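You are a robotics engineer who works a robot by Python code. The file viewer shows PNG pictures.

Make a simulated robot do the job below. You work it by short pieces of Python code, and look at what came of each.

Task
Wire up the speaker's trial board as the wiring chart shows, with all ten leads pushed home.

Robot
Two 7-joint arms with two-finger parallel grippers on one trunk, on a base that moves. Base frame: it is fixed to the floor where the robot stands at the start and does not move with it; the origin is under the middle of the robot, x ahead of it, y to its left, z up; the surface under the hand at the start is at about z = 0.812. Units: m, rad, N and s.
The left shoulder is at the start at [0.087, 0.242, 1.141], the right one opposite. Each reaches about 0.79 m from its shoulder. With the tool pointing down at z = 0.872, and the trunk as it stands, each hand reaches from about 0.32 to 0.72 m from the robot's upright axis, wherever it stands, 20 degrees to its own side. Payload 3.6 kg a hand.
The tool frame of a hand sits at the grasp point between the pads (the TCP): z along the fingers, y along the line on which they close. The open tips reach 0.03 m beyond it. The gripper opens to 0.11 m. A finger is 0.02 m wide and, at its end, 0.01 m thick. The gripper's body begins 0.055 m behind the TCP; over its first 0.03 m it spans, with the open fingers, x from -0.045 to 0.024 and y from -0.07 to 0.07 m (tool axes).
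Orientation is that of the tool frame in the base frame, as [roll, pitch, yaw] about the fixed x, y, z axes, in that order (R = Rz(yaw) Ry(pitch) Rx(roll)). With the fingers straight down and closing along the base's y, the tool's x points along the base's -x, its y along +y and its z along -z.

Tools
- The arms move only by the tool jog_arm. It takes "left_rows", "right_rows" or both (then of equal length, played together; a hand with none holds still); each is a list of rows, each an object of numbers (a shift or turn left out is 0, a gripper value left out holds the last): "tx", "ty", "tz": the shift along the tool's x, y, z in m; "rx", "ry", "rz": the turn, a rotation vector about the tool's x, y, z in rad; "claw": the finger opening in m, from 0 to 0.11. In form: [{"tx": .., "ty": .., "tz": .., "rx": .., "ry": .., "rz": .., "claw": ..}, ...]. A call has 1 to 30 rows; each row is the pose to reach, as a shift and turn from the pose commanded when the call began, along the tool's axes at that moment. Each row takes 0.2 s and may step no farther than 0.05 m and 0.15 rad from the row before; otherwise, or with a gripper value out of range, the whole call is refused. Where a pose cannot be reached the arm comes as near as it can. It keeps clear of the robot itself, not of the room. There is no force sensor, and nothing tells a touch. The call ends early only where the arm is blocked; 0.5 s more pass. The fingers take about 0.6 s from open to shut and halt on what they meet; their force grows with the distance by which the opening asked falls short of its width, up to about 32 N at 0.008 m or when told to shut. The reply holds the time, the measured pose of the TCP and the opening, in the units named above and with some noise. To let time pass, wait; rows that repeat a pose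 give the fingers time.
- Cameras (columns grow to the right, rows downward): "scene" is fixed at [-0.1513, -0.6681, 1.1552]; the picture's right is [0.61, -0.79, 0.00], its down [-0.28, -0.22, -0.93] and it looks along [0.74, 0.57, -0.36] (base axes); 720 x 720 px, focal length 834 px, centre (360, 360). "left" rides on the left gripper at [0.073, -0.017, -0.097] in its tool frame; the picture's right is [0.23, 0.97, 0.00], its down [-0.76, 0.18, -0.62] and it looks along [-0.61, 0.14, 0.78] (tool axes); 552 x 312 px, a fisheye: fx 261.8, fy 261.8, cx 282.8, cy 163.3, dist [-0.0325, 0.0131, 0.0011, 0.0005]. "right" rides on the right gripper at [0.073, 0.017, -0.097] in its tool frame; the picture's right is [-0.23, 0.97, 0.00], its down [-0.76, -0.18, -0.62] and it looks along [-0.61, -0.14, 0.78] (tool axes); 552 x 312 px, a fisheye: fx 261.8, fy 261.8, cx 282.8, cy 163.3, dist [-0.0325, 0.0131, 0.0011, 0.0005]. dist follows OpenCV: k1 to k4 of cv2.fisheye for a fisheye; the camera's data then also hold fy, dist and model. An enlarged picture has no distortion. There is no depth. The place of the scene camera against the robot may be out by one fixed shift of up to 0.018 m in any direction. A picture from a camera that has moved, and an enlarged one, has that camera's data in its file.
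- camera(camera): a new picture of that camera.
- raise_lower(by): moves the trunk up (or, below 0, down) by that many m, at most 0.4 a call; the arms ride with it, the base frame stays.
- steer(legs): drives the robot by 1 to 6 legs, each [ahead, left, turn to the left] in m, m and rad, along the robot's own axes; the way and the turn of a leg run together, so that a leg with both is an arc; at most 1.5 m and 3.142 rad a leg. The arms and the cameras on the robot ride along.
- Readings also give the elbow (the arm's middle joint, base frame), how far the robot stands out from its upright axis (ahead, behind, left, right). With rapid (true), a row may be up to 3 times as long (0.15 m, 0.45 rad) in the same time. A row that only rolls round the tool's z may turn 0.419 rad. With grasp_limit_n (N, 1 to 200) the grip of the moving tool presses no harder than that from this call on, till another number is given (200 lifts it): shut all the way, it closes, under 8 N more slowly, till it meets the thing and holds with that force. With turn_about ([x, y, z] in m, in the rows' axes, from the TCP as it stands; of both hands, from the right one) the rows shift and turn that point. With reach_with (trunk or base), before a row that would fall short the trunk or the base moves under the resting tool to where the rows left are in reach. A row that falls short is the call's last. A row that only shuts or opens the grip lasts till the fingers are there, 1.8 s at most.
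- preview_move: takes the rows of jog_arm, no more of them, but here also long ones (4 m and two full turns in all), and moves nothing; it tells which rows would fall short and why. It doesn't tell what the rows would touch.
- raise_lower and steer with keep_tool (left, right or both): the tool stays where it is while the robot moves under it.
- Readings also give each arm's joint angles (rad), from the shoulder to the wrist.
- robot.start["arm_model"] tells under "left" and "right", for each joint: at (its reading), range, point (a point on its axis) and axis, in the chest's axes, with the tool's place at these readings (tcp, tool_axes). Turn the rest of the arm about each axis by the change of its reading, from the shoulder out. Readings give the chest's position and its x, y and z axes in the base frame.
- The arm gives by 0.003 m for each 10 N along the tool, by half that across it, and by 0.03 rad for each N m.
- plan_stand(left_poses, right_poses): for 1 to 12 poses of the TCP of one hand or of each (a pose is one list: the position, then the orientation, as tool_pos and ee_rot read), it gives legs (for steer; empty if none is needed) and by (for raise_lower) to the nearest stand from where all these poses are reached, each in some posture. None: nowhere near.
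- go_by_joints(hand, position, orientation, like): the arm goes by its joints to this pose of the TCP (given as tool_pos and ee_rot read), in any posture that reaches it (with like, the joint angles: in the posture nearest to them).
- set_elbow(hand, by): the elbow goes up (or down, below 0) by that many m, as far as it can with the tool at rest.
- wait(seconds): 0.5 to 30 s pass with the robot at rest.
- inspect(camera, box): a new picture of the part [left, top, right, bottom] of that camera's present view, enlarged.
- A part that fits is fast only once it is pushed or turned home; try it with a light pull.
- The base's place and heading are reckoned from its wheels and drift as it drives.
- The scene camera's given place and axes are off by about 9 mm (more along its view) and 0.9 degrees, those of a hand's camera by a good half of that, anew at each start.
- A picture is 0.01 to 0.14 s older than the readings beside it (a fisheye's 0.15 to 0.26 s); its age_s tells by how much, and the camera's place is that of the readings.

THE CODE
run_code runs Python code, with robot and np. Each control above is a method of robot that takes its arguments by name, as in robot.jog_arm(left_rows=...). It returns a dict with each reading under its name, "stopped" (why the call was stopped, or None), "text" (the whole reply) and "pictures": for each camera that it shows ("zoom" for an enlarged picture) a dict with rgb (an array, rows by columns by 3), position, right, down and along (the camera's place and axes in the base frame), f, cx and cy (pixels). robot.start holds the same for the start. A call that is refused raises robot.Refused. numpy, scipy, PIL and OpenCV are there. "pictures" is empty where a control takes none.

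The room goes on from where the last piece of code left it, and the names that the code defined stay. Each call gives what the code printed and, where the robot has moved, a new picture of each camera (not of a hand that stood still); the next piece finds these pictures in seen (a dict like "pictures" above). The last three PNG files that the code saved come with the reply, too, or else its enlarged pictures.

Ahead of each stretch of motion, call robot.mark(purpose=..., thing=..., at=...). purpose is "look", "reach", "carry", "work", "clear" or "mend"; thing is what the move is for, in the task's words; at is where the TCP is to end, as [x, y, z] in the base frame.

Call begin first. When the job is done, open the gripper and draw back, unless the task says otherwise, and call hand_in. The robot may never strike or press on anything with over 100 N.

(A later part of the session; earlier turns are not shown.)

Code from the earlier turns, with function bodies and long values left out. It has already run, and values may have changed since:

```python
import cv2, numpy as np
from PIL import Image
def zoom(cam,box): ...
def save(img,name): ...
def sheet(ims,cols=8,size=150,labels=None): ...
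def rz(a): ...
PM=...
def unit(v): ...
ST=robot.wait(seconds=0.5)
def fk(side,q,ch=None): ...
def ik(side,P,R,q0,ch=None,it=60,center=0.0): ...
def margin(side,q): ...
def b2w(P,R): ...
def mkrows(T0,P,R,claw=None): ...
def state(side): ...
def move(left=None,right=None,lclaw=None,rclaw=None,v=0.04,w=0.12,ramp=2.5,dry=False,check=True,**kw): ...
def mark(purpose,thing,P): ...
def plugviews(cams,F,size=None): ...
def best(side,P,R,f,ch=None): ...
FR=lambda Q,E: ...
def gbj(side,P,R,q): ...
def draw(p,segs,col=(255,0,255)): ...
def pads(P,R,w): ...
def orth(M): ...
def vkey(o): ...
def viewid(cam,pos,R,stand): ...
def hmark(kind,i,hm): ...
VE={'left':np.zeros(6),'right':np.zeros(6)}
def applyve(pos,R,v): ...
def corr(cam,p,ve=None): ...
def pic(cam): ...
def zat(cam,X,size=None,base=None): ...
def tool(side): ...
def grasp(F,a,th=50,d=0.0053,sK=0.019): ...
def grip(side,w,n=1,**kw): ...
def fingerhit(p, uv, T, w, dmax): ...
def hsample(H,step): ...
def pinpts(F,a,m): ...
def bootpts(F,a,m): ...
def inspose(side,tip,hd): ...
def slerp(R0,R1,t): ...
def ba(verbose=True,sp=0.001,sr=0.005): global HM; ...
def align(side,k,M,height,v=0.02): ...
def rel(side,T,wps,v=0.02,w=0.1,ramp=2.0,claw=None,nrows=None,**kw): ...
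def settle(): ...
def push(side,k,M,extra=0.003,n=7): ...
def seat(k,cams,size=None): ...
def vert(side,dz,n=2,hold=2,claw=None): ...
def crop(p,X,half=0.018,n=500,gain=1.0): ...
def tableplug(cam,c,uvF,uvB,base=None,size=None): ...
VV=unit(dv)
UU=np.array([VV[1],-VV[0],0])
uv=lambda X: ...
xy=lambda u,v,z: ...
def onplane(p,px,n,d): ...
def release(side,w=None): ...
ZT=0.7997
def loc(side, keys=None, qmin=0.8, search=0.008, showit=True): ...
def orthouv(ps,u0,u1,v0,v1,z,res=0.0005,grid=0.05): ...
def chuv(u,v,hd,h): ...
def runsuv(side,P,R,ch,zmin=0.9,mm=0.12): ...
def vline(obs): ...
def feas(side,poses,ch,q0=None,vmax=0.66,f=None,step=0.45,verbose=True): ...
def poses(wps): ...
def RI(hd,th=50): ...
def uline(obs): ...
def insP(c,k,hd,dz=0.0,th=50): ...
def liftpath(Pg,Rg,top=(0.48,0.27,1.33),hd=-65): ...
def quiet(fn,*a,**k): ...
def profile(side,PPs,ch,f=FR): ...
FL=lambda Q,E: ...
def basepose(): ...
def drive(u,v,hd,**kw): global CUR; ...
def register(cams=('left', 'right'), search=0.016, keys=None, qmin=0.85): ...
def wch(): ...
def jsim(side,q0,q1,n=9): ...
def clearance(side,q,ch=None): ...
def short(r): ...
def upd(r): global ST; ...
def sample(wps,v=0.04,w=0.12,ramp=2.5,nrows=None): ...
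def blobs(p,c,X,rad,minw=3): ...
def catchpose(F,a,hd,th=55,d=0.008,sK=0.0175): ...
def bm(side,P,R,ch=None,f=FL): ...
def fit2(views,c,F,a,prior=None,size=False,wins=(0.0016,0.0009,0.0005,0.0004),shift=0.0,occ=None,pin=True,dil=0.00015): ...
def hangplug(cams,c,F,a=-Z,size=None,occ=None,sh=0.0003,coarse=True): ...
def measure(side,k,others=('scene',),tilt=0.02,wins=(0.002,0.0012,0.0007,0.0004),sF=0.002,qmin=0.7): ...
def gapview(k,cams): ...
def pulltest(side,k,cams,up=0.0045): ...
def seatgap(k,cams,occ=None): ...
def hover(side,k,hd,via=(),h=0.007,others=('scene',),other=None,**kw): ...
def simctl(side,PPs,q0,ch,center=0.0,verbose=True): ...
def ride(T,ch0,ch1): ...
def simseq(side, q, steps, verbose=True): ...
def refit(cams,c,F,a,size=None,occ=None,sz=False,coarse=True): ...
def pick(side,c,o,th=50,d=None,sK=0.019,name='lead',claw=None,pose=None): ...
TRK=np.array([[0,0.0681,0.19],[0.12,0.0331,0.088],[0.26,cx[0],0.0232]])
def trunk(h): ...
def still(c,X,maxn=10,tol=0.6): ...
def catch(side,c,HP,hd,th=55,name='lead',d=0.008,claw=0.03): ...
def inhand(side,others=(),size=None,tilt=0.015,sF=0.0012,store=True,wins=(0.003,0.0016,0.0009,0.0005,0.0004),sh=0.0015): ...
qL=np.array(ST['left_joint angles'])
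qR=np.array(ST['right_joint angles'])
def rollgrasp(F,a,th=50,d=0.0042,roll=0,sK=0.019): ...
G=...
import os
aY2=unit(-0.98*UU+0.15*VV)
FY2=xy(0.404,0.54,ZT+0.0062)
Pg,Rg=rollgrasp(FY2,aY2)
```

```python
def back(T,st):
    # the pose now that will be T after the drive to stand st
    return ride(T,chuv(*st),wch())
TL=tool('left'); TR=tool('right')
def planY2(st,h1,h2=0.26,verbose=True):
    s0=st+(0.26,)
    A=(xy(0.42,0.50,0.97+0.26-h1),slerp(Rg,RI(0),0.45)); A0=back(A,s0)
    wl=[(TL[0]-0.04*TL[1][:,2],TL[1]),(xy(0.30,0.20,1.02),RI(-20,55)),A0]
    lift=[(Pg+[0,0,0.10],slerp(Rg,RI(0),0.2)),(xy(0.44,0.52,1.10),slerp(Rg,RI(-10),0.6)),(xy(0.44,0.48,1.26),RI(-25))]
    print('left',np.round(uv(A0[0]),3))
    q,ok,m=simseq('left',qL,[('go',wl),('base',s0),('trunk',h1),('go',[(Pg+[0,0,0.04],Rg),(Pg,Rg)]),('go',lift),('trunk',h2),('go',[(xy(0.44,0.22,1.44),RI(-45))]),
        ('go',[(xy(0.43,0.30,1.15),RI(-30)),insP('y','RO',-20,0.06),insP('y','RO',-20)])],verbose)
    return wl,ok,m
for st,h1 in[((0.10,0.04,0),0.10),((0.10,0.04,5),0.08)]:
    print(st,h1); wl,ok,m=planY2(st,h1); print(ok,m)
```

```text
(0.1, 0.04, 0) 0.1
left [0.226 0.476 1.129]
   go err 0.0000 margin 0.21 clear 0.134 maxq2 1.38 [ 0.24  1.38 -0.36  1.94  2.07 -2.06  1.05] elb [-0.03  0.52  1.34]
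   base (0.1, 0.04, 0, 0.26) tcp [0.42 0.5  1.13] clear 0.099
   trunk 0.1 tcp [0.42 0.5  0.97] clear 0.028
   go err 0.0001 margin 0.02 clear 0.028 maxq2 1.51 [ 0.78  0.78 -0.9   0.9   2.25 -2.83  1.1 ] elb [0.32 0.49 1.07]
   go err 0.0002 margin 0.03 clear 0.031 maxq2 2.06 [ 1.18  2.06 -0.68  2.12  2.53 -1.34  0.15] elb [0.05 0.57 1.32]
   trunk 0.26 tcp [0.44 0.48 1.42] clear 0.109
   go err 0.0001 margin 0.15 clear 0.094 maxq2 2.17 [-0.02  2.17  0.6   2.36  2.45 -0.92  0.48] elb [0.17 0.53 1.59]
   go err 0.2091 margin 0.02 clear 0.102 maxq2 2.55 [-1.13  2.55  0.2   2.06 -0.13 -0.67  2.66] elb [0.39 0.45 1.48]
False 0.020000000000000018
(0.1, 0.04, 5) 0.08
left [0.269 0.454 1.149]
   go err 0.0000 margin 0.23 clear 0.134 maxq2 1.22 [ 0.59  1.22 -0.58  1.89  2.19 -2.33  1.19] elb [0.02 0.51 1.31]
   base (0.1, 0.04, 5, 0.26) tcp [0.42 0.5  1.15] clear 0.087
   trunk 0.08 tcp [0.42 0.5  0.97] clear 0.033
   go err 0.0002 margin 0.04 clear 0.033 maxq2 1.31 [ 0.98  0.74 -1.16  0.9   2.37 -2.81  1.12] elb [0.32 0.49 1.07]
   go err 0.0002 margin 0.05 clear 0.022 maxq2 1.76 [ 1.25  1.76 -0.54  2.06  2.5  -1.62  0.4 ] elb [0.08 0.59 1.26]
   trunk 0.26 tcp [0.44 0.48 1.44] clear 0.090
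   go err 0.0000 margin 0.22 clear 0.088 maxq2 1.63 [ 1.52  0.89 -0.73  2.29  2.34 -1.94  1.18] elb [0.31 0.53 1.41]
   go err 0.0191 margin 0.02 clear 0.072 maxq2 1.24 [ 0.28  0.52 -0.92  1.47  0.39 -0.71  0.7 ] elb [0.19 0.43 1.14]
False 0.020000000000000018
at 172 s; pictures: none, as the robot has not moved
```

```python
import time
def sim2(side,q,steps,ch=None,st=None,verbose=False):
    # like simseq, with 'keep' (trunk moves under the resting tool); gives the worst margin, clearance and q2
    q=np.array(q,float); ch=ch or wch(); MG=9;CL=9;Q2=0;ER=0
    for kind,x in steps:
        T=fk(side,q,ch)[:2]; mg=9;cl=9;q2=0;e=0
        if kind=='base': ch=chuv(*x); st=x; cl=clearance(side,q,ch) if side=='left' else 9
        elif kind in('trunk','keep','keepbase'):
            s1=np.array(st,float); s2=np.array(x if kind=='keepbase' else st[:3]+(x,),float)
            for t in np.linspace(0,1,7)[1:]:
                ch=chuv(*(s1+(s2-s1)*t)); q,e1=ik(side,T[0]+[0,0,(s2[3]-s1[3])*t*(kind=='trunk')],T[1],q,ch); e=max(e,e1); mg=min(mg,margin(side,q)); q2=max(q2,q[1])
                if side=='left': cl=min(cl,clearance(side,q,ch))
            st=tuple(s2)
        else: q,e,mg,cl,q2=simctl(side,poses([T]+list(x)),q,ch,verbose=False)
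        MG=min(MG,mg);CL=min(CL,cl);Q2=max(Q2,q2);ER=max(ER,e)
        if verbose: print('  %-6s err %.4f mg %.2f cl %.3f q2 %.2f'%(kind,e,mg,cl,q2),np.round(q,2),'tcp',np.round(uv(fk(side,q,ch)[0]),3),'elb',np.round(uv(fk(side,q,ch)[2][3]),2))
        if ER>0.02 and not verbose: break
    return dict(q=q,mg=MG,cl=CL,q2=Q2,err=ER)
def score(r): return min(r['mg'],0.3)+3*min(r['cl']-0.05,0)-20*r['err']-0.5*max(r['q2']-1.45,0)
def search(fn,x0,sig,lo,hi,T=50,seed=0):
    rng=np.random.default_rng(seed); x=np.array(x0,float); s=fn(x); t0=time.time(); n=0
    while time.time()-t0<T:
        y=np.clip(x+np.array(sig)*rng.normal(size=len(x))*(rng.random(len(x))<0.4)*rng.choice([0.5,1,2]),lo,hi); sy=fn(y); n+=1
        if sy>s: x,s=y,sy
    print('runs',n,'score %.3f'%s,np.round(x,3).tolist()); return x
def stepsY2(x):
    u,v,hd,h1,au,av,az,at,lu,lz,lh,tu,tv,th,h2=x; s0=(u,v,hd,0.26)
    A=(xy(au,av,az),slerp(Rg,RI(-10),at)); A0=back(A,s0)
    wl=[(TL[0]-0.04*TL[1][:,2],TL[1]),(xy(0.30,0.20,1.0),RI(-25,52)),A0]
    lift=[(Pg+[0,0,0.09],slerp(Rg,RI(0),0.2)),(xy(lu,0.51,lz),RI(lh))]
    return [('go',wl),('base',s0),('keep',h1),('go',[(Pg+[0,0,0.04],Rg),(Pg,Rg)]),('go',lift),('trunk',h2),('go',[(xy((lu+tu)/2,0.48,1.42),RI((lh+th)/2)),(xy(tu,tv,1.44),RI(th))]),
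        ('go',[(xy(0.47,0.30,1.12),RI(-30)),insP('y','RO',-20,0.06),insP('y','RO',-20)])]
x0=[0.10,0.04,5,0.08,0.45,0.45,0.98,0.8,0.52,1.08,-15,0.52,0.26,-45,0.28]
t0=time.time(); r=sim2('left',qL,stepsY2(x0),verbose=True); print(time.time()-t0)
x1=search(lambda x:score(sim2('left',qL,stepsY2(x))),x0,[0.01,0.015,3,0.03,0.03,0.03,0.02,0.15,0.03,0.03,12,0.03,0.03,12,0.02],[0.07,0,3,0,0.35,0.3,0.96,0.3,0.44,1.02,-60,0.45,0.2,-90,0.24],[0.10,0.06,12,0.16,0.55,0.56,1.1,1,0.56,1.2,10,0.56,0.32,-10,0.29],T=60)
r=sim2('left',qL,stepsY2(x1),verbose=True)
```

```text
go     err 0.0000 mg 0.37 cl 0.144 q2 1.06 [ 0.01  1.06 -0.45  1.87  1.13 -1.13  0.59] tcp [0.303 0.407 0.979] elb [-0.04  0.48  1.24]
  base   err 0.0000 mg 9.00 cl 0.073 q2 0.00 [ 0.01  1.06 -0.45  1.87  1.13 -1.13  0.59] tcp [0.45 0.45 0.98] elb [0.12 0.55 1.24]
  keep   err 0.0001 mg 0.23 cl 0.024 q2 1.73 [ 0.02  1.73 -0.24  2.28  1.52 -1.02  0.84] tcp [0.45 0.45 0.98] elb [0.15 0.6  1.26]
  go     err 0.0853 mg 0.02 cl 0.029 q2 2.55 [-1.13  2.55  0.12  1.41  2.75 -1.43  0.31] tcp [0.423 0.532 0.894] elb [0.38 0.48 1.28]
  go     err 0.0002 mg 0.02 cl 0.085 q2 2.55 [ 0.19  1.95 -0.34  2.03  1.97 -0.55  0.11] tcp [0.52 0.51 1.08] elb [0.13 0.58 1.33]
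  trunk  err 0.0001 mg 0.50 cl 0.090 q2 1.93 [-0.11  1.89 -0.11  1.95  1.95 -0.63  0.15] tcp [0.52 0.51 1.28] elb [0.13 0.58 1.51]
  go     err 0.0000 mg 0.21 cl 0.101 q2 2.35 [-0.31  2.35  0.56  2.05  2.61 -0.75 -0.01] tcp [0.52 0.26 1.44] elb [0.19 0.5  1.63]
  go     err 0.2434 mg 0.02 cl 0.122 q2 2.55 [-1.13  2.55  0.25  2.05 -0.15 -0.61  2.59] tcp [0.539 0.318 1.105] elb [0.35 0.47 1.51]
0.8464789390563965
runs 178 score 0.144 [0.088, 0.046, 3.0, 0.133, 0.55, 0.413, 0.964, 0.984, 0.56, 1.081, -10.58, 0.472, 0.25, -71.643, 0.267]
  go     err 0.0000 mg 0.41 cl 0.187 q2 0.81 [ 0.17  0.79 -0.49  1.62  0.86 -0.86  0.45] tcp [0.404 0.388 0.963] elb [0.01 0.43 1.18]
  base   err 0.0000 mg 9.00 cl 0.116 q2 0.00 [ 0.17  0.79 -0.49  1.62  0.86 -0.86  0.45] tcp [0.55  0.413 0.964] elb [0.16 0.5  1.18]
  keep   err 0.0000 mg 0.53 cl 0.082 q2 1.00 [ 0.25  1.   -0.37  1.99  1.09 -1.19  0.71] tcp [0.55  0.413 0.964] elb [0.17 0.55 1.11]
  go     err 0.0007 mg 0.16 cl 0.072 q2 1.03 [ 0.99  0.42 -1.04  0.19  1.69 -2.3   0.41] tcp [0.438 0.534 0.829] elb [0.36 0.41 1.11]
  go     err 0.0002 mg 0.16 cl 0.054 q2 1.09 [ 0.28  0.98  0.1   1.88  1.54 -1.58  0.46] tcp [0.56  0.51  1.081] elb [0.17 0.55 1.11]
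  trunk  err 0.0001 mg 0.64 cl 0.069 q2 0.98 [ 0.29  0.96  0.05  1.83  1.53 -1.59  0.44] tcp [0.56  0.51  1.215] elb [0.17 0.55 1.25]
  go     err 0.0000 mg 0.28 cl 0.074 q2 1.19 [ 1.3   0.84 -0.53  2.    2.58 -2.1   0.6 ] tcp [0.472 0.25  1.44 ] elb [0.32 0.52 1.37]
  go     err 0.0000 mg 0.16 cl 0.088 q2 0.93 [ 0.07  0.25 -0.43  1.43  0.48 -0.79  0.17] tcp [0.529 0.234 0.878] elb [0.15 0.36 1.11]
at 172 s; pictures: none, as the robot has not moved
```

```python
def fY2(x):
    S=stepsY2(x); r=sim2('left',qL,S[:4])
    if r['err']>0.02: return score(r)-1
    r2=sim2('left',r['q'],S[4:],ch=chuv(*x[:4]),st=tuple(x[:4]))
    return min(score(r),score(r2))+0.5*min(r['q'][3]-0.55,0)+0.2*(score(r)+score(r2))
x2=x1.copy(); x2[0]=0.10; x2[3]=0.11; x2[2]=5
x2=search(fY2,x2,[0.01,0.015,3,0.02,0.03,0.03,0.02,0.15,0.03,0.03,12,0.03,0.03,12,0.02],[0.07,0,4,0,0.35,0.3,0.97,0.3,0.44,1.02,-60,0.45,0.2,-90,0.24],[0.10,0.06,12,0.16,0.57,0.56,1.1,1,0.56,1.2,10,0.56,0.32,-10,0.29],T=90)
r=sim2('left',qL,stepsY2(x2),verbose=True)
def stepsR(x):
    u,v,hd,h1=x[:4]; h2=x[-1]; s0=(u,v,hd,0.26); W=(xy(0.47,-0.10,1.06),RI(25,55))
    return [('go',[back(W,s0)]),('base',s0),('keep',h1),('keep',h2),('go',[(xy(0.46,0.10,1.06),RI(35,55)),(xy(0.50,0.19,1.05),RI(35,55))]),('go',[(xy(0.45,0.03,1.08),RI(30,55))]),('go',[(xy(0.42,0.17,0.98),RI(30,55)),insP('y','TI',30,0.05,55),insP('y','TI',30,0,55)])]
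r=sim2('right',qR,stepsR(x2),verbose=True); print(uv(stepsR(x2)[0][1][0][0]))
```

```text
runs 236 score 0.260 [0.1, 0.046, 4.0, 0.129, 0.57, 0.482, 0.978, 0.969, 0.56, 1.158, -38.804, 0.56, 0.281, -71.643, 0.29]
  go     err 0.0000 mg 0.40 cl 0.164 q2 0.91 [ 0.28  0.89 -0.52  1.47  1.13 -0.82  0.22] tcp [0.412 0.45  0.977] elb [0.02 0.46 1.21]
  base   err 0.0000 mg 9.00 cl 0.093 q2 0.00 [ 0.28  0.89 -0.52  1.47  1.13 -0.82  0.22] tcp [0.57  0.482 0.978] elb [0.18 0.53 1.21]
  keep   err 0.0000 mg 0.68 cl 0.049 q2 1.14 [ 0.35  1.14 -0.42  1.83  1.31 -1.09  0.5 ] tcp [0.57  0.482 0.978] elb [0.18 0.57 1.14]
  go     err 0.0002 mg 0.21 cl 0.049 q2 1.14 [ 0.92  0.55 -1.08  0.52  1.91 -2.48  0.68] tcp [0.439 0.535 0.829] elb [0.34 0.45 1.1 ]
  go     err 0.0002 mg 0.26 cl 0.038 q2 1.19 [ 0.61  1.11 -0.04  1.67  2.13 -1.83  0.05] tcp [0.56  0.51  1.158] elb [0.21 0.58 1.17]
  trunk  err 0.0002 mg 0.74 cl 0.047 q2 1.10 [ 0.63  1.07 -0.1   1.62  2.11 -1.85  0.05] tcp [0.56  0.51  1.319] elb [0.21 0.57 1.33]
  go     err 0.0000 mg 0.35 cl 0.101 q2 1.08 [ 1.28  0.74 -0.57  1.69  2.48 -2.16  0.35] tcp [0.56  0.281 1.44 ] elb [0.34 0.5  1.38]
  go     err 0.0000 mg 0.24 cl 0.099 q2 0.87 [ 0.06  0.24 -0.45  1.35  0.46 -0.69  0.12] tcp [0.529 0.234 0.878] elb [0.16 0.35 1.13]
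  go     err 0.0000 mg 0.12 cl 9.000 q2 0.92 [ 1.31  0.92 -2.05  2.33  0.62 -1.26  1.84] tcp [ 0.372 -0.139  1.059] elb [ 0.3  -0.46  1.33]
  base   err 0.0000 mg 9.00 cl 9.000 q2 0.00 [ 1.31  0.92 -2.05  2.33  0.62 -1.26  1.84] tcp [ 0.47 -0.1   1.06] elb [ 0.37 -0.41  1.33]
  keep   err 0.0300 mg 0.02 cl 9.000 q2 1.02 [ 1.07  0.99 -1.21  2.49  1.31 -1.74  1.6 ] tcp [ 0.496 -0.1    1.052] elb [ 0.35 -0.43  1.17]
  keep   err 0.0000 mg 0.07 cl 9.000 q2 0.98 [ 0.69  0.9  -1.37  2.15  0.71 -1.3   1.41] tcp [ 0.496 -0.1    1.052] elb [ 0.31 -0.41  1.27]
  go     err 0.0000 mg 0.36 cl 9.000 q2 0.90 [ 0.79  0.03 -1.45  1.55  0.71 -1.48  1.4 ] tcp [0.5  0.19 1.05] elb [ 0.37 -0.16  1.21]
  go     err 0.0000 mg 0.33 cl 9.000 q2 0.53 [ 0.68  0.53 -1.4   2.18  0.73 -1.7   1.58] tcp [0.45 0.03 1.08] elb [ 0.34 -0.31  1.21]
  go     err 0.0001 mg 0.14 cl 9.000 q2 0.53 [ 0.58 -0.26 -1.7   0.84  0.26 -0.99  1.59] tcp [0.437 0.226 0.881] elb [ 0.3  -0.07  1.18]
[ 0.3722 -0.1389  1.0585]
at 172 s; pictures: none, as the robot has not moved
```

```python
x2[2]=5; x2[1]=0.04; x2[5]=0.47
s0=tuple(x2[:3])+(0.26,)
def stepsR(x,W):
    u,v,hd,h1=x[:4]; h2=x[-1]; s0=(u,v,hd,0.26)
    return [('go',[back(W,s0)]),('base',s0),('keep',h1),('keep',h2),('go',[(xy(0.52,0.14,1.06),RI(35,55)),(xy(0.58,0.22,1.05),RI(35,55))]),('go',[(xy(0.47,0.05,1.08),RI(30,55))]),('go',[(xy(0.42,0.17,0.98),RI(30,55)),insP('y','TI',30,0.05,55),insP('y','TI',30,0,55)])]
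WR=(xy(0.52,0.04,1.05),RI(30,55))
rr=sim2('right',qR,stepsR(x2,WR),verbose=True); rl=sim2('left',qL,stepsY2(x2),verbose=True)
if rr['err']<0.002 and rl['err']<0.002 and rl['cl']>0.03:
    wl=stepsY2(x2)[0][1]; W0=back(WR,s0)
    mark('clear','blue lead, crossover MID end',wl[-1][0])
    release('left'); VE['left']*=0; VE['right']*=0
    TL=tool('left'); wl[0]=(TL[0]-0.04*TL[1][:,2],TL[1])
    r=move(left=wl,right=[W0],v=0.04)
```

```text
go     err 0.0000 mg 0.12 cl 9.000 q2 0.82 [ 1.28  0.46 -1.91  1.97  0.83 -1.31  1.81] tcp [0.408 0.004 1.049] elb [ 0.36 -0.33  1.3 ]
  base   err 0.0000 mg 9.00 cl 9.000 q2 0.00 [ 1.28  0.46 -1.91  1.97  0.83 -1.31  1.81] tcp [0.52 0.04 1.05] elb [ 0.44 -0.29  1.3 ]
  keep   err 0.0000 mg 0.29 cl 9.000 q2 0.51 [ 1.6   0.51 -1.76  2.22  1.25 -1.54  1.88] tcp [0.52 0.04 1.05] elb [ 0.47 -0.3   1.25]
  keep   err 0.0000 mg 0.33 cl 9.000 q2 0.50 [ 1.21  0.44 -1.92  1.9   0.75 -1.26  1.8 ] tcp [0.52 0.04 1.05] elb [ 0.44 -0.28  1.32]
  go     err 0.0000 mg 0.27 cl 9.000 q2 0.44 [ 1.21 -0.13 -1.86  1.13  0.99 -1.02  1.43] tcp [0.58 0.22 1.05] elb [ 0.43 -0.1   1.31]
  go     err 0.0000 mg 0.27 cl 9.000 q2 0.41 [ 1.23  0.41 -1.93  2.09  0.82 -1.49  1.98] tcp [0.47 0.05 1.08] elb [ 0.44 -0.27  1.32]
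  go     err 0.0001 mg 0.07 cl 9.000 q2 0.41 [ 0.77 -0.33 -2.11  0.83  0.53 -0.96  1.86] tcp [0.437 0.226 0.881] elb [ 0.33 -0.06  1.21]
  go     err 0.0000 mg 0.40 cl 0.169 q2 0.88 [ 0.3   0.86 -0.53  1.47  1.12 -0.85  0.22] tcp [0.421 0.437 0.977] elb [0.03 0.45 1.2 ]
  base   err 0.0000 mg 9.00 cl 0.104 q2 0.00 [ 0.3   0.86 -0.53  1.47  1.12 -0.85  0.22] tcp [0.57  0.47  0.978] elb [0.18 0.52 1.2 ]
  keep   err 0.0000 mg 0.68 cl 0.062 q2 1.10 [ 0.38  1.1  -0.43  1.83  1.3  -1.13  0.51] tcp [0.57  0.47  0.978] elb [0.18 0.56 1.13]
  go     err 0.0001 mg 0.20 cl 0.060 q2 1.10 [ 0.96  0.48 -1.09  0.38  1.82 -2.41  0.55] tcp [0.439 0.535 0.829] elb [0.35 0.43 1.1 ]
  go     err 0.0002 mg 0.24 cl 0.049 q2 1.13 [ 0.66  1.03 -0.03  1.64  2.12 -1.93  0.08] tcp [0.56  0.51  1.158] elb [0.22 0.56 1.15]
  trunk  err 0.0001 mg 0.75 cl 0.061 q2 1.02 [ 0.66  1.   -0.07  1.58  2.09 -1.94  0.07] tcp [0.56  0.51  1.319] elb [0.22 0.55 1.32]
  go     err 0.0000 mg 0.35 cl 0.103 q2 1.01 [ 1.28  0.71 -0.55  1.66  2.49 -2.2   0.36] tcp [0.56  0.281 1.44 ] elb [0.34 0.49 1.38]
  go     err 0.0000 mg 0.26 cl 0.112 q2 0.81 [ 0.06  0.19 -0.38  1.33  0.5  -0.71  0.  ] tcp [0.529 0.234 0.878] elb [0.15 0.34 1.13]
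left grip 0.0244
left P [0.5004 0.3424 0.977 ] z [ 0.5756 -0.1677 -0.8003] grip 0.0244 q [0.297, 0.857, -0.531, 1.482, 1.1, -0.857, 0.246] elb [0.1127, 0.4407, 1.2041]
   err mm [-0.7566  0.7738  0.3881] rot mrad [7.5528 3.526  3.2391]
right P [ 0.3999 -0.078   1.048 ] z [ 0.5305  0.2201 -0.8186] grip 0.0245 q [1.279, 0.456, -1.915, 1.976, 0.827, -1.318, 1.824] elb [0.2854, -0.3885, 1.304]
   err mm [-0.0182  1.2678 -0.4973] rot mrad [-4.8177 -3.2107 -2.0453]
at 176 s; pictures: scene, right, left
```

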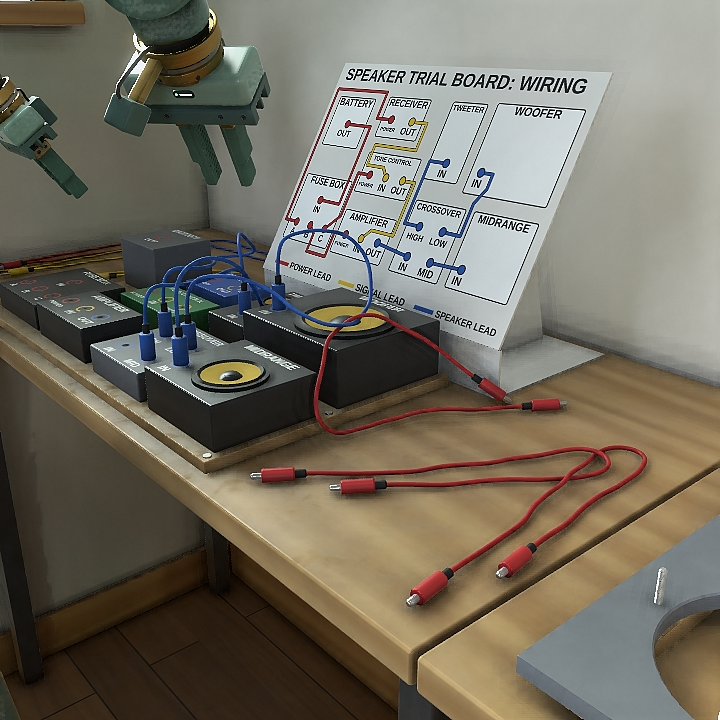

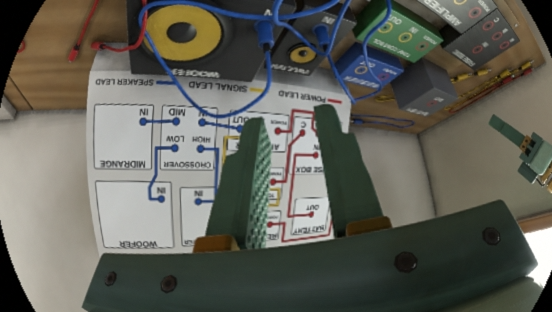

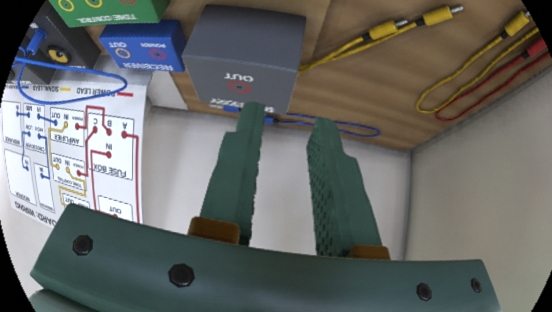

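```python
settle(); loc('left',showit=False); loc('right',showit=False)
pL=pic('left'); pR=pic('right')
zs=[zat('left',xy(u,v,ZT),150,pL) for u,v in[(0.43,0.54),(0.53,0.50),(0.40,0.66),(0.55,0.66)]]
im=orthouv(zs,0.30,0.66,0.44,0.74,ZT+0.006,res=0.0004); save(im,'o1.png')
z=zat('right',xy(0.5,0.18,0.87),230,pR); save(z['rgb'],'o2.png')
z=zoom('scene',[120,210,300,390]); save(z['rgb'],'o3.png')
```

```text
loc ['BAT', 'TO', 'RP', 'RO'] [ 1.2 -0.1 -0.2 -2.9 -0.9  1.3] res [0.04 0.05 0.07 0.02]
loc ['FC', 'AP', 'AI', 'AO', 'BAT', 'TP', 'RP', 'RO', 'XI'] [ 0.  -0.8 -0.   0.1 -0.8  0.4] res [0.04 0.01 0.03 0.01 0.02 0.03 0.07 0.07 0.01]
at 177 s; pictures: scene, o1.png, o2.png, o3.png
```

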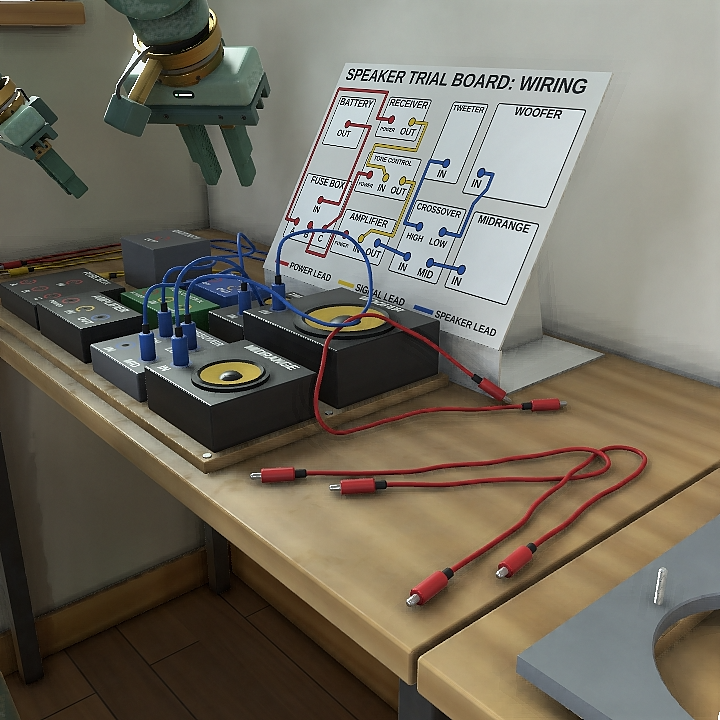

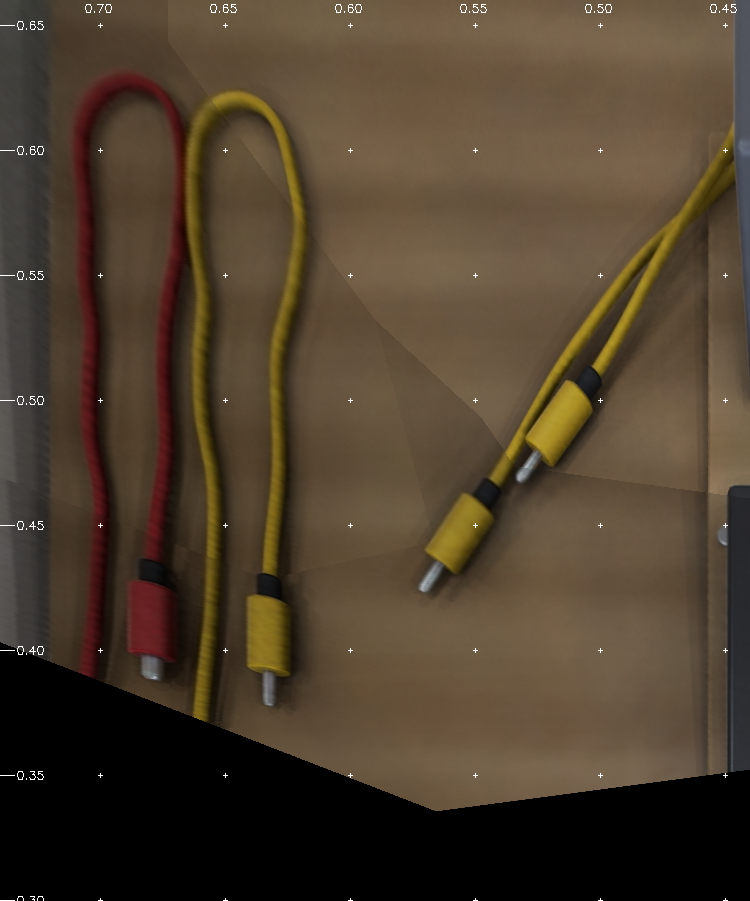

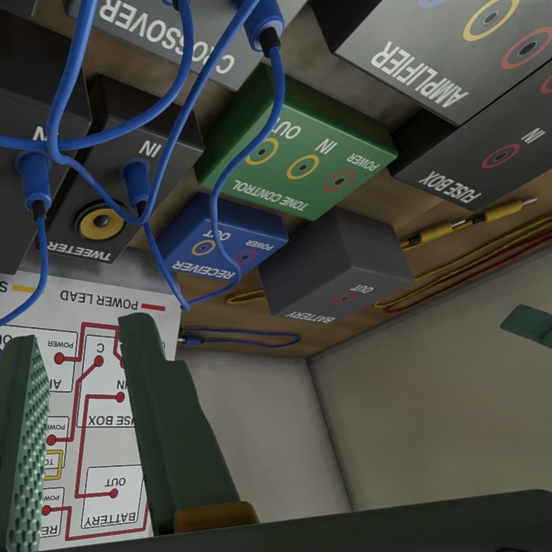

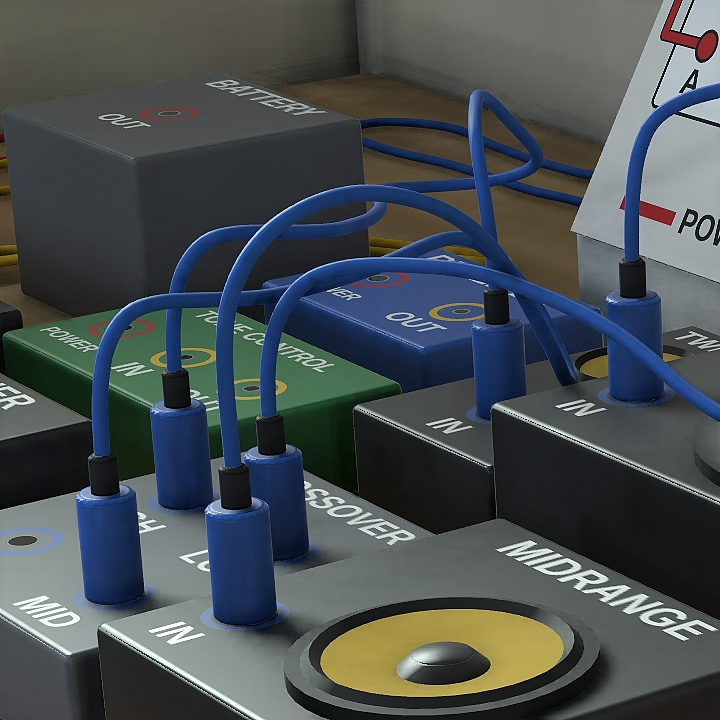

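```python
Y2o=refit(['left'],'y',xy(0.436,0.563,ZT+0.0062),unit(-0.83*UU+0.55*VV),size=92,sz=True)
v1=Y2o['vis']
Y2i=refit(['left'],'y',xy(0.478,0.524,ZT+0.0062),unit(-0.83*UU+0.55*VV),size=92,sz=True)
v2=Y2i['vis']
Y1i=refit(['left'],'y',xy(0.392,0.633,ZT+0.0062),-UU,size=92,sz=True)
save(sheet(v1+v2+Y1i['vis'],3,520),'fit.png')
def handpts():
    g=lambda xs,ys,zs:[[x,y,z] for x in xs for y in ys for z in zs]
    P=g([-0.045,-0.01,0.024],np.linspace(-0.07,0.07,9),[-0.055,-0.07,-0.085])+g([-0.045,0.03],np.linspace(-0.065,0.065,9),[-0.1,-0.125])
    P+=[[0.055*np.cos(t),0.055*np.sin(t),z] for t in np.arange(12)*np.pi/6 for z in(-0.14,-0.17,-0.2,-0.23)]
    return np.array(P)
HP_=handpts()
def boxdist(T,lo,hi,pts=None):
    X=T[0]+(HP_ if pts is None else pts)@T[1].T; U=np.c_[X@UU,X@VV,X[:,2]]; d=np.maximum(np.array(lo)-U,U-np.array(hi)); return np.where(d.max(1)>0,np.linalg.norm(np.maximum(d,0),axis=1),d.max(1)).min()
BATBOX=([0.485,0.34,0.8],[0.58,0.442,0.882])
def yawgrasp(o,c,yaw,th=50,d=None,sK=0.018):
    # the grip turned by yaw about the middle of the grip, so that the jaws swing the plug into line
    d=d or PM[c]['r']-0.002; C=o['F']-0.015*unit(o['a']*[1,1,0]); a=rz(np.deg2rad(yaw))@unit(o['a']*[1,1,0]); F=C+0.015*a
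    return grasp(F,a,th,d,sK),dict(F=F,a=a)
for yaw in(0,10,15,20,25):
    for th in(45,50):
        T,_=yawgrasp(Y2o,'y',yaw,th); print(yaw,th,'battery %.3f'%boxdist(T,*BATBOX),[bm('left',*T,chuv(0.10,0.04,5,h)) for h in(0.0,0.04,0.08,0.12)])
```

```text
y [0.4349 0.5636 0.8059] [-0.827  0.562  0.001] ['156/0.04/-0.00'] {'r': np.float64(0.005878107791919614), 'L': np.float64(0.027559177899895232), 'pr': np.float64(0.0010374817594709645), 'pl': np.float64(0.009869918429267733)}
y [0.4789 0.5243 0.8059] [-0.816  0.578 -0.   ] ['130/0.02/-0.00'] {'r': np.float64(0.005948612914516785), 'L': np.float64(0.02796174095280368), 'pr': np.float64(0.001716251694727067), 'pl': np.float64(0.00974423695631652)}
y [0.3913 0.6325 0.8059] [-1.    -0.003  0.001] ['217/0.03/-0.00'] {'r': np.float64(0.005629789239951308), 'L': np.float64(0.027947152475554553), 'pr': np.float64(0.0014411422680928976), 'pl': np.float64(0.010881636521318436)}
0 45 battery -0.008 [np.float64(0.55), np.float64(0.64), np.float64(0.72), np.float64(0.79)]
0 50 battery -0.011 [np.float64(0.49), np.float64(0.57), np.float64(0.66), np.float64(0.73)]
10 45 battery 0.004 [np.float64(0.47), np.float64(0.57), np.float64(0.68), np.float64(0.69)]
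10 50 battery -0.005 [np.float64(0.39), np.float64(0.5), np.float64(0.61), np.float64(0.45)]
15 45 battery 0.008 [np.float64(0.42), np.float64(0.53), np.float64(0.63), np.float64(0.57)]
15 50 battery 0.004 [np.float64(0.33), np.float64(0.45), np.float64(0.56), 0]
20 45 battery 0.017 [np.float64(0.36), np.float64(0.48), np.float64(0.59), np.float64(0.42)]
20 50 battery 0.015 [np.float64(0.27), np.float64(0.4), np.float64(0.52), 0]
25 45 battery 0.027 [np.float64(0.31), np.float64(0.43), np.float64(0.56), 0]
25 50 battery 0.026 [np.float64(0.21), np.float64(0.34), np.float64(0.48), 0]
at 177 s; pictures: fit.png
```

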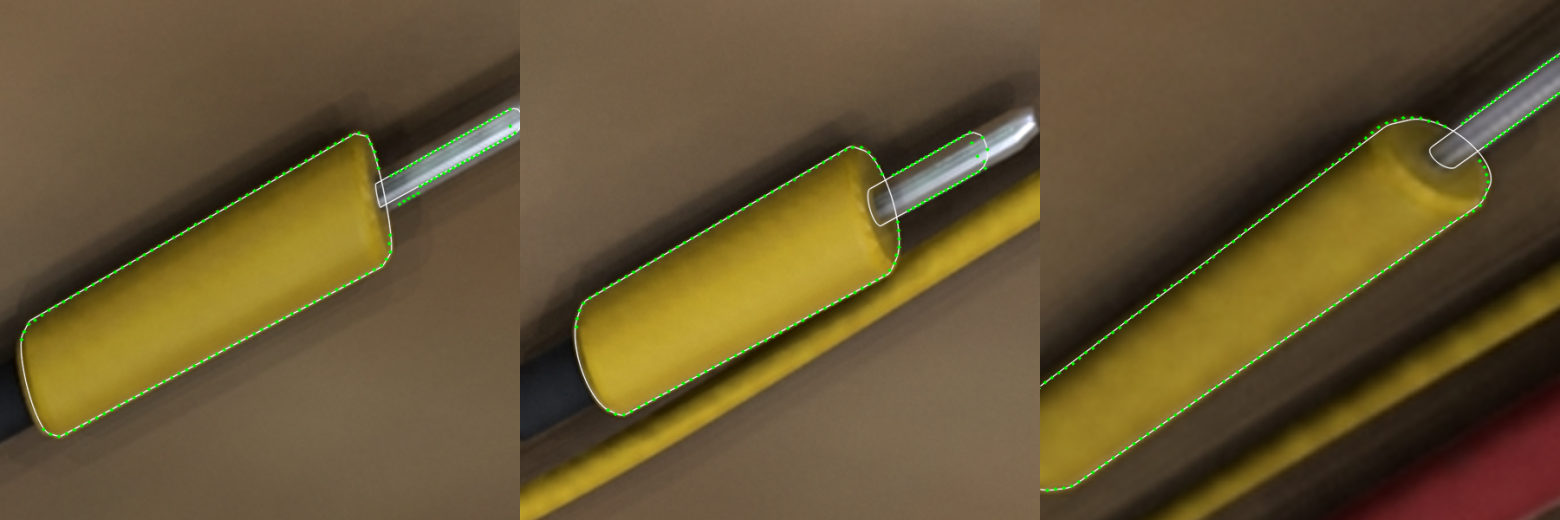

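```python
PM['y']=dict(r=0.006,L=0.028,pr=0.00175,pl=0.014)
vs_=[]
for n in('Y2o','Y2i','Y1i'):
    o=refit(['left'],'y',globals()[n]['F'],globals()[n]['a'],size=92,sz=True,coarse=False); vs_+=o['vis']
    globals()[n]=refit(['left'],'y',o['F'],o['a'],size=92,coarse=False)
save(sheet(vs_,3,520),'fit.png')
(Pg,Rg),oG=yawgrasp(Y2o,'y',20,50)
qL=np.array(ST['left_joint angles']); qR=np.array(ST['right_joint angles'])
def stepsY2(x):
    u,v,hd,h1,lu,lz,lt,mu,mz,mh,tu,tv,th,h2=x; s0=(u,v,hd,0.26)
    lift=[(Pg+[0,0,0.06],slerp(Rg,RI(-12),0.1)),(xy(lu,0.53,lz),slerp(Rg,RI(-20),lt))]
    return [('base',s0),('keep',h1),('go',[(Pg+[0,0,0.05],Rg),(Pg,Rg)]),('go',lift),('trunk',h2),('go',[(xy(mu,0.51,mz),RI(mh)),(xy(tu,tv,1.43),RI(th))]),
        ('go',[(xy(0.47,0.30,1.12),RI(-30)),insP('y','RO',-20,0.06),insP('y','RO',-20)])]
x0=[0.10,0.04,5,0.07,0.55,1.05,0.9,0.55,1.38,-45,0.54,0.28,-70,0.29]
def fY2(x):
    S=stepsY2(x); r=sim2('left',qL,S[:3])
    if r['err']>0.02: return score(r)-1
    r2=sim2('left',r['q'],S[3:],ch=chuv(*x[:4]),st=tuple(x[:4]))
    return min(score(r),score(r2))+0.5*min(r['q'][3]-0.55,0)+0.2*(score(r)+score(r2))
x3=search(fY2,x0,[0.005,0.01,2,0.015,0.03,0.03,0.1,0.03,0.02,12,0.03,0.03,12,0.02],[0.08,0.02,4,0,0.44,0.98,0.3,0.48,1.37,-70,0.45,0.2,-90,0.24],[0.10,0.05,8,0.12,0.57,1.2,1,0.57,1.43,-10,0.56,0.32,-10,0.29],T=70)
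r=sim2('left',qL,stepsY2(x3),verbose=True)
```

```text
y [0.435  0.5637 0.8057] [-0.827  0.562  0.   ] ['184/0.03/-0.00'] {'r': np.float64(0.0058826317596243575), 'L': np.float64(0.027590255984069414), 'pr': np.float64(0.0010163610767012505), 'pl': np.float64(0.013470412361751182)}
y [0.4348 0.5636 0.8057] [-0.836  0.549  0.   ] ['144/0.07/-0.14'] 
y [0.479  0.5244 0.8057] [-0.816  0.578 -0.001] ['148/0.02/0.00'] {'r': np.float64(0.005957426940308735), 'L': np.float64(0.027988839271086162), 'pr': np.float64(0.0017021941553661895), 'pl': np.float64(0.013844537801522026)}
y [0.4791 0.5244 0.8057] [-0.818  0.575  0.004] ['148/0.02/-0.04'] 
y [0.3914 0.6327 0.8057] [-1.    -0.002  0.   ] ['250/0.03/-0.00'] {'r': np.float64(0.00563030040835722), 'L': np.float64(0.027967528458677317), 'pr': np.float64(0.0014315727970805362), 'pl': np.float64(0.013207121414742838)}
y [0.3915 0.6327 0.8057] [-1.    -0.013  0.01 ] ['254/0.04/-0.33'] 
runs 276 score 0.094 [0.1, 0.03, 4.745, 0.072, 0.568, 0.991, 1.0, 0.493, 1.4, -68.932, 0.537, 0.2, -37.805, 0.29]
  base   err 0.0000 mg 9.00 cl 0.115 q2 0.00 [ 0.3   0.86 -0.53  1.48  1.09 -0.86  0.25] tcp [0.571 0.455 0.978] elb [0.18 0.51 1.2 ]
  keep   err 0.0000 mg 0.55 cl 0.065 q2 1.20 [ 0.45  1.2  -0.37  1.97  1.41 -1.25  0.63] tcp [0.571 0.455 0.978] elb [0.19 0.57 1.11]
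  go     err 0.0001 mg 0.06 cl 0.065 q2 1.20 [ 1.06  0.66 -1.17  0.67  2.13 -2.7   0.8 ] tcp [0.466 0.551 0.828] elb [0.35 0.46 1.07]
  go     err 0.0001 mg 0.10 cl 0.056 q2 1.18 [ 0.27  1.14 -0.    1.72  1.74 -1.3   0.05] tcp [0.568 0.53  0.991] elb [0.17 0.56 1.09]
  trunk  err 0.0001 mg 0.82 cl 0.053 q2 1.12 [ 0.34  1.08 -0.13  1.62  1.71 -1.35  0.03] tcp [0.568 0.53  1.209] elb [0.17 0.55 1.3 ]
  go     err 0.0000 mg 0.29 cl 0.082 q2 1.23 [ 1.38  0.74 -0.8   2.09  2.01 -1.93  1.11] tcp [0.537 0.2   1.43 ] elb [0.34 0.49 1.4 ]
  go     err 0.0000 mg 0.17 cl 0.096 q2 1.07 [ 0.21  0.44 -0.8   1.33  0.41 -0.6   0.49] tcp [0.529 0.234 0.878] elb [0.18 0.39 1.15]
at 177 s; pictures: fit.png
```

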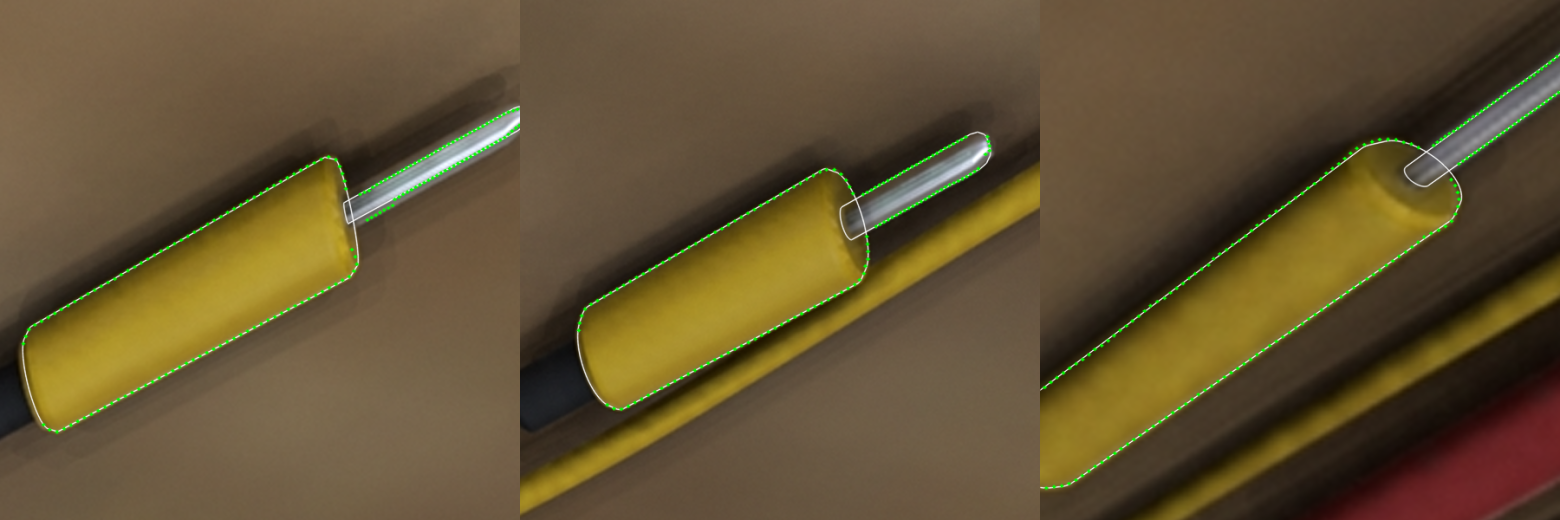

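```python
x3[3]=0.085
def stepsY2b(x):
    S=stepsY2(x); S[2]=('go',[(Pg+[0,0,0.075]+0.02*VV,slerp(Rg,RI(-12),0.2)),(Pg+[0,0,0.035],Rg),(Pg,Rg)]); return S
r=sim2('left',qL,stepsY2b(x3),verbose=True)
s0=tuple(x3[:3])+(0.26,); TA=ride(tool('left'),wch(),chuv(*s0))
print('battery',min(boxdist(T,*BATBOX) for T in poses([TA]+stepsY2b(x3)[2][1])),min(boxdist(T,*BATBOX) for T in poses([(Pg,Rg)]+stepsY2b(x3)[3][1])))
rr=sim2('right',qR,[('base',s0),('keep',0.085)],verbose=True)
print({k:v for k,v in ST.items() if 'stand' in k or 'out' in k})
```

```text
base   err 0.0000 mg 9.00 cl 0.115 q2 0.00 [ 0.3   0.86 -0.53  1.48  1.09 -0.86  0.25] tcp [0.571 0.455 0.978] elb [0.18 0.51 1.2 ]
  keep   err 0.0000 mg 0.57 cl 0.066 q2 1.18 [ 0.44  1.18 -0.39  1.94  1.38 -1.23  0.61] tcp [0.571 0.455 0.978] elb [0.18 0.56 1.11]
  go     err 0.0001 mg 0.08 cl 0.062 q2 1.19 [ 1.03  0.57 -1.05  0.53  1.91 -2.61  0.65] tcp [0.466 0.551 0.828] elb [0.36 0.44 1.07]
  go     err 0.0001 mg 0.11 cl 0.056 q2 1.17 [ 0.27  1.13 -0.04  1.7   1.72 -1.26  0.02] tcp [0.568 0.53  0.991] elb [0.17 0.56 1.1 ]
  trunk  err 0.0002 mg 0.85 cl 0.053 q2 1.11 [ 0.33  1.07 -0.14  1.6   1.7  -1.31  0.  ] tcp [0.568 0.53  1.196] elb [0.17 0.55 1.3 ]
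  go     err 0.0000 mg 0.29 cl 0.079 q2 1.24 [ 1.39  0.74 -0.81  2.09  2.01 -1.93  1.11] tcp [0.537 0.2   1.43 ] elb [0.34 0.49 1.4 ]
  go     err 0.0000 mg 0.17 cl 0.096 q2 1.08 [ 0.22  0.45 -0.81  1.33  0.4  -0.6   0.5 ] tcp [0.529 0.234 0.878] elb [0.18 0.39 1.15]
battery 0.01701128812629782 0.01701128812629782
  base   err 0.0000 mg 9.00 cl 9.000 q2 0.00 [ 1.28  0.46 -1.92  1.98  0.83 -1.32  1.82] tcp [0.519 0.026 1.049] elb [ 0.44 -0.3   1.3 ]
  keep   err 0.0000 mg 0.23 cl 9.000 q2 0.51 [ 1.73  0.51 -1.7   2.29  1.4  -1.62  1.92] tcp [0.519 0.026 1.049] elb [ 0.48 -0.31  1.24]
{'stands out': [0.527, 0.279, 0.542, 0.421]}
at 177 s; pictures: none, as the robot has not moved
```

```python
mark('reach','inner yellow signal lead',Pg)
r=drive(*x3[:3])
r=upd(robot.raise_lower(by=-0.175,keep_tool='both')); print(r['text'][:300])
settle(); register(['left','right']); state('left'); state('right'); print(uv(basepose()[0]),wch()[0])
```

```text
leg [0.1138 0.0472] -0.08959592159575802 now [0.0985 0.0368 0.    ] 4.719009216278868
t: 182.1
left_tool_pos: [0.6463, 0.3405, 0.9772]
left_ee_rot: [3.134, 0.641, 2.766]
left_grip_width: 0.0244
left_joint angles: [0.4, 1.211, -0.377, 1.972, 1.375, -1.199, 0.623]
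left_elbow: [0.2887, 0.5264, 1.1178]
right_tool_pos: [0.5098, -0.0697, 1.0476]
right_ee_rot: [-3.136, 0.614, -2.818]
right_
too few rings
left P [0.648  0.3338 0.9764] z [ 0.5588 -0.2188 -0.8   ] grip 0.0244 q [0.4, 1.21, -0.377, 1.97, 1.374, -1.199, 0.623] elb [0.2887, 0.5264, 1.1178]
right P [ 0.5092 -0.0758  1.0485] z [ 0.5493  0.1725 -0.8176] grip 0.0245 q [1.733, 0.506, -1.707, 2.311, 1.403, -1.637, 1.958] elb [0.4128, -0.3901, 1.2372]
[0.0983 0.0366 0.    ] [0.1476 0.0068 1.2284]
at 183 s; pictures: scene, right, left, rings.png
```

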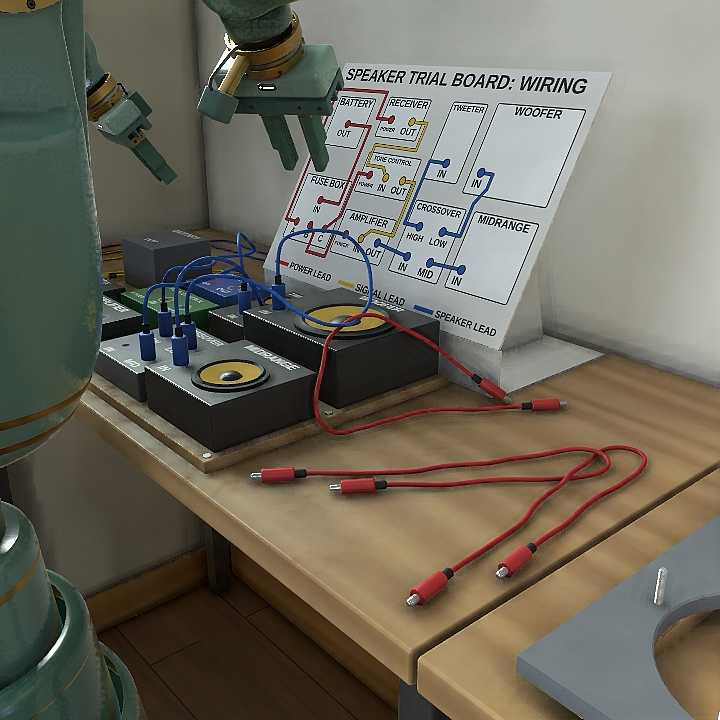

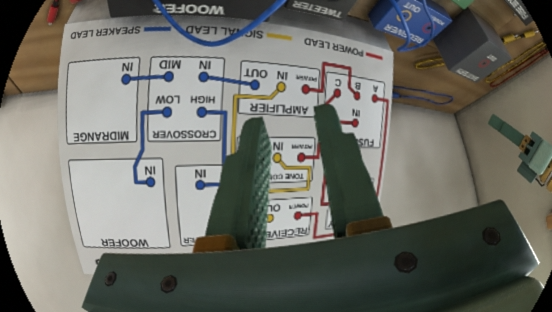

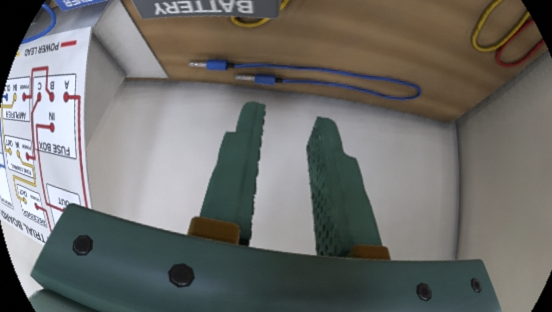

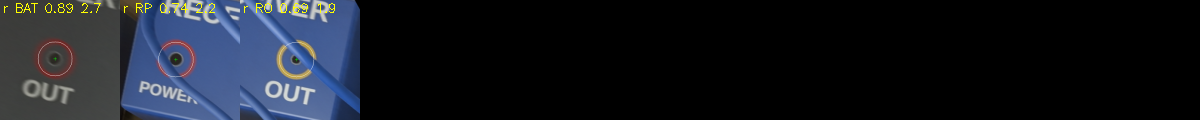

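```python
register(['right'],qmin=0.65)
B4a=refit(['left'],'b',xy(0.75,0.332,ZT+0.0075),-VV,size=92); B4b=refit(['left'],'b',xy(0.776,0.397,ZT+0.0075),-VV,size=92)
VE['left']*=0
r=move(left=[(Pg+[0,0,0.075]+0.02*VV,slerp(Rg,RI(-12),0.2)),(Pg+[0,0,0.035],Rg)],lclaw=0.030,v=0.04,w=0.13)
settle()
o=refit(['left'],'y',Y2o['F'],Y2o['a'],size=120)
print('shift',(o['F']-Y2o['F'])*1000)
```

```text
stand [0.0005 0.0028 0.0076] rings 3 cost 0.7 {'right': array([-0. ,  0. , -0.3, -1.2, -0.3,  0. ])}
b [0.7477 0.3312 0.8072] [ 0.046 -0.999 -0.01 ] ['159/0.08/-0.09'] 
b [0.7733 0.3964 0.8072] [ 0.052 -0.999 -0.006] ['125/0.05/0.00'] 
left P [0.5694 0.4446 0.8639] z [-0.6976  0.3236 -0.6392] grip 0.0302 q [1.194, 0.75, -1.496, 0.82, 2.386, -2.644, 0.864] elb [0.4347, 0.413, 1.1101]
   err mm [0.6646 0.3815 0.4407] rot mrad [-0.3187  5.3335  0.776 ]
y [0.4346 0.5638 0.8057] [-0.829  0.559 -0.007] ['110/0.02/-0.05'] 
shift [-0.1816  0.2184  0.0002]
at 186 s; pictures: scene, left, rings.png, fit.png
```

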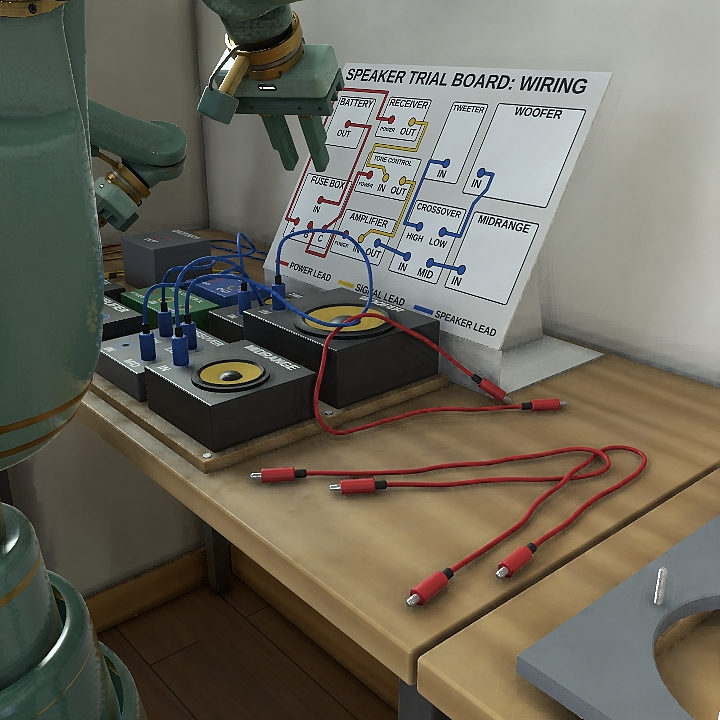

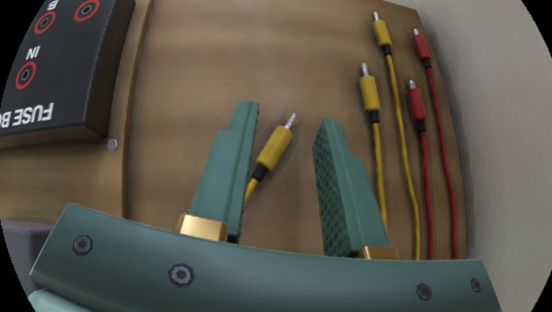

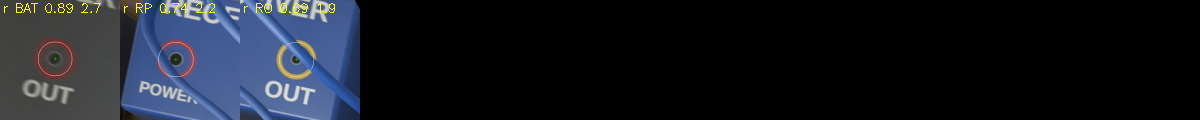

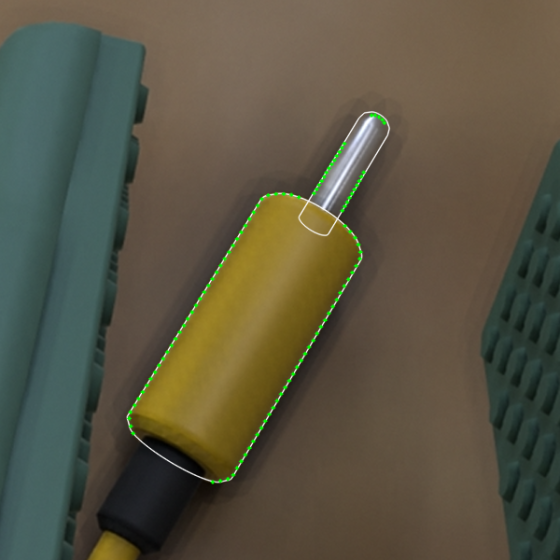

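```python
(Pg,Rg),oG=yawgrasp(o,'y',20,50,sK=0.019)
oh=pick('left','y',oG,name='inner yellow signal lead',pose=(Pg,Rg))
state('left')
```

```text
left grip 0.0106
in tool [0.0061 0.0001 0.0419] [0.6428 0.0039 0.766 ] was [0.0053 0.     0.0417] [0.6428 0.     0.766 ] ['55/0.05/-0.01'] []
left P [0.5695 0.444  0.8274] z [-0.6865  0.3326 -0.6466] grip 0.0106 q [1.136, 0.648, -1.477, 0.637, 2.175, -2.45, 0.627] elb [0.443, 0.3832, 1.0916]
at 188 s; pictures: scene, left, fit.png
```

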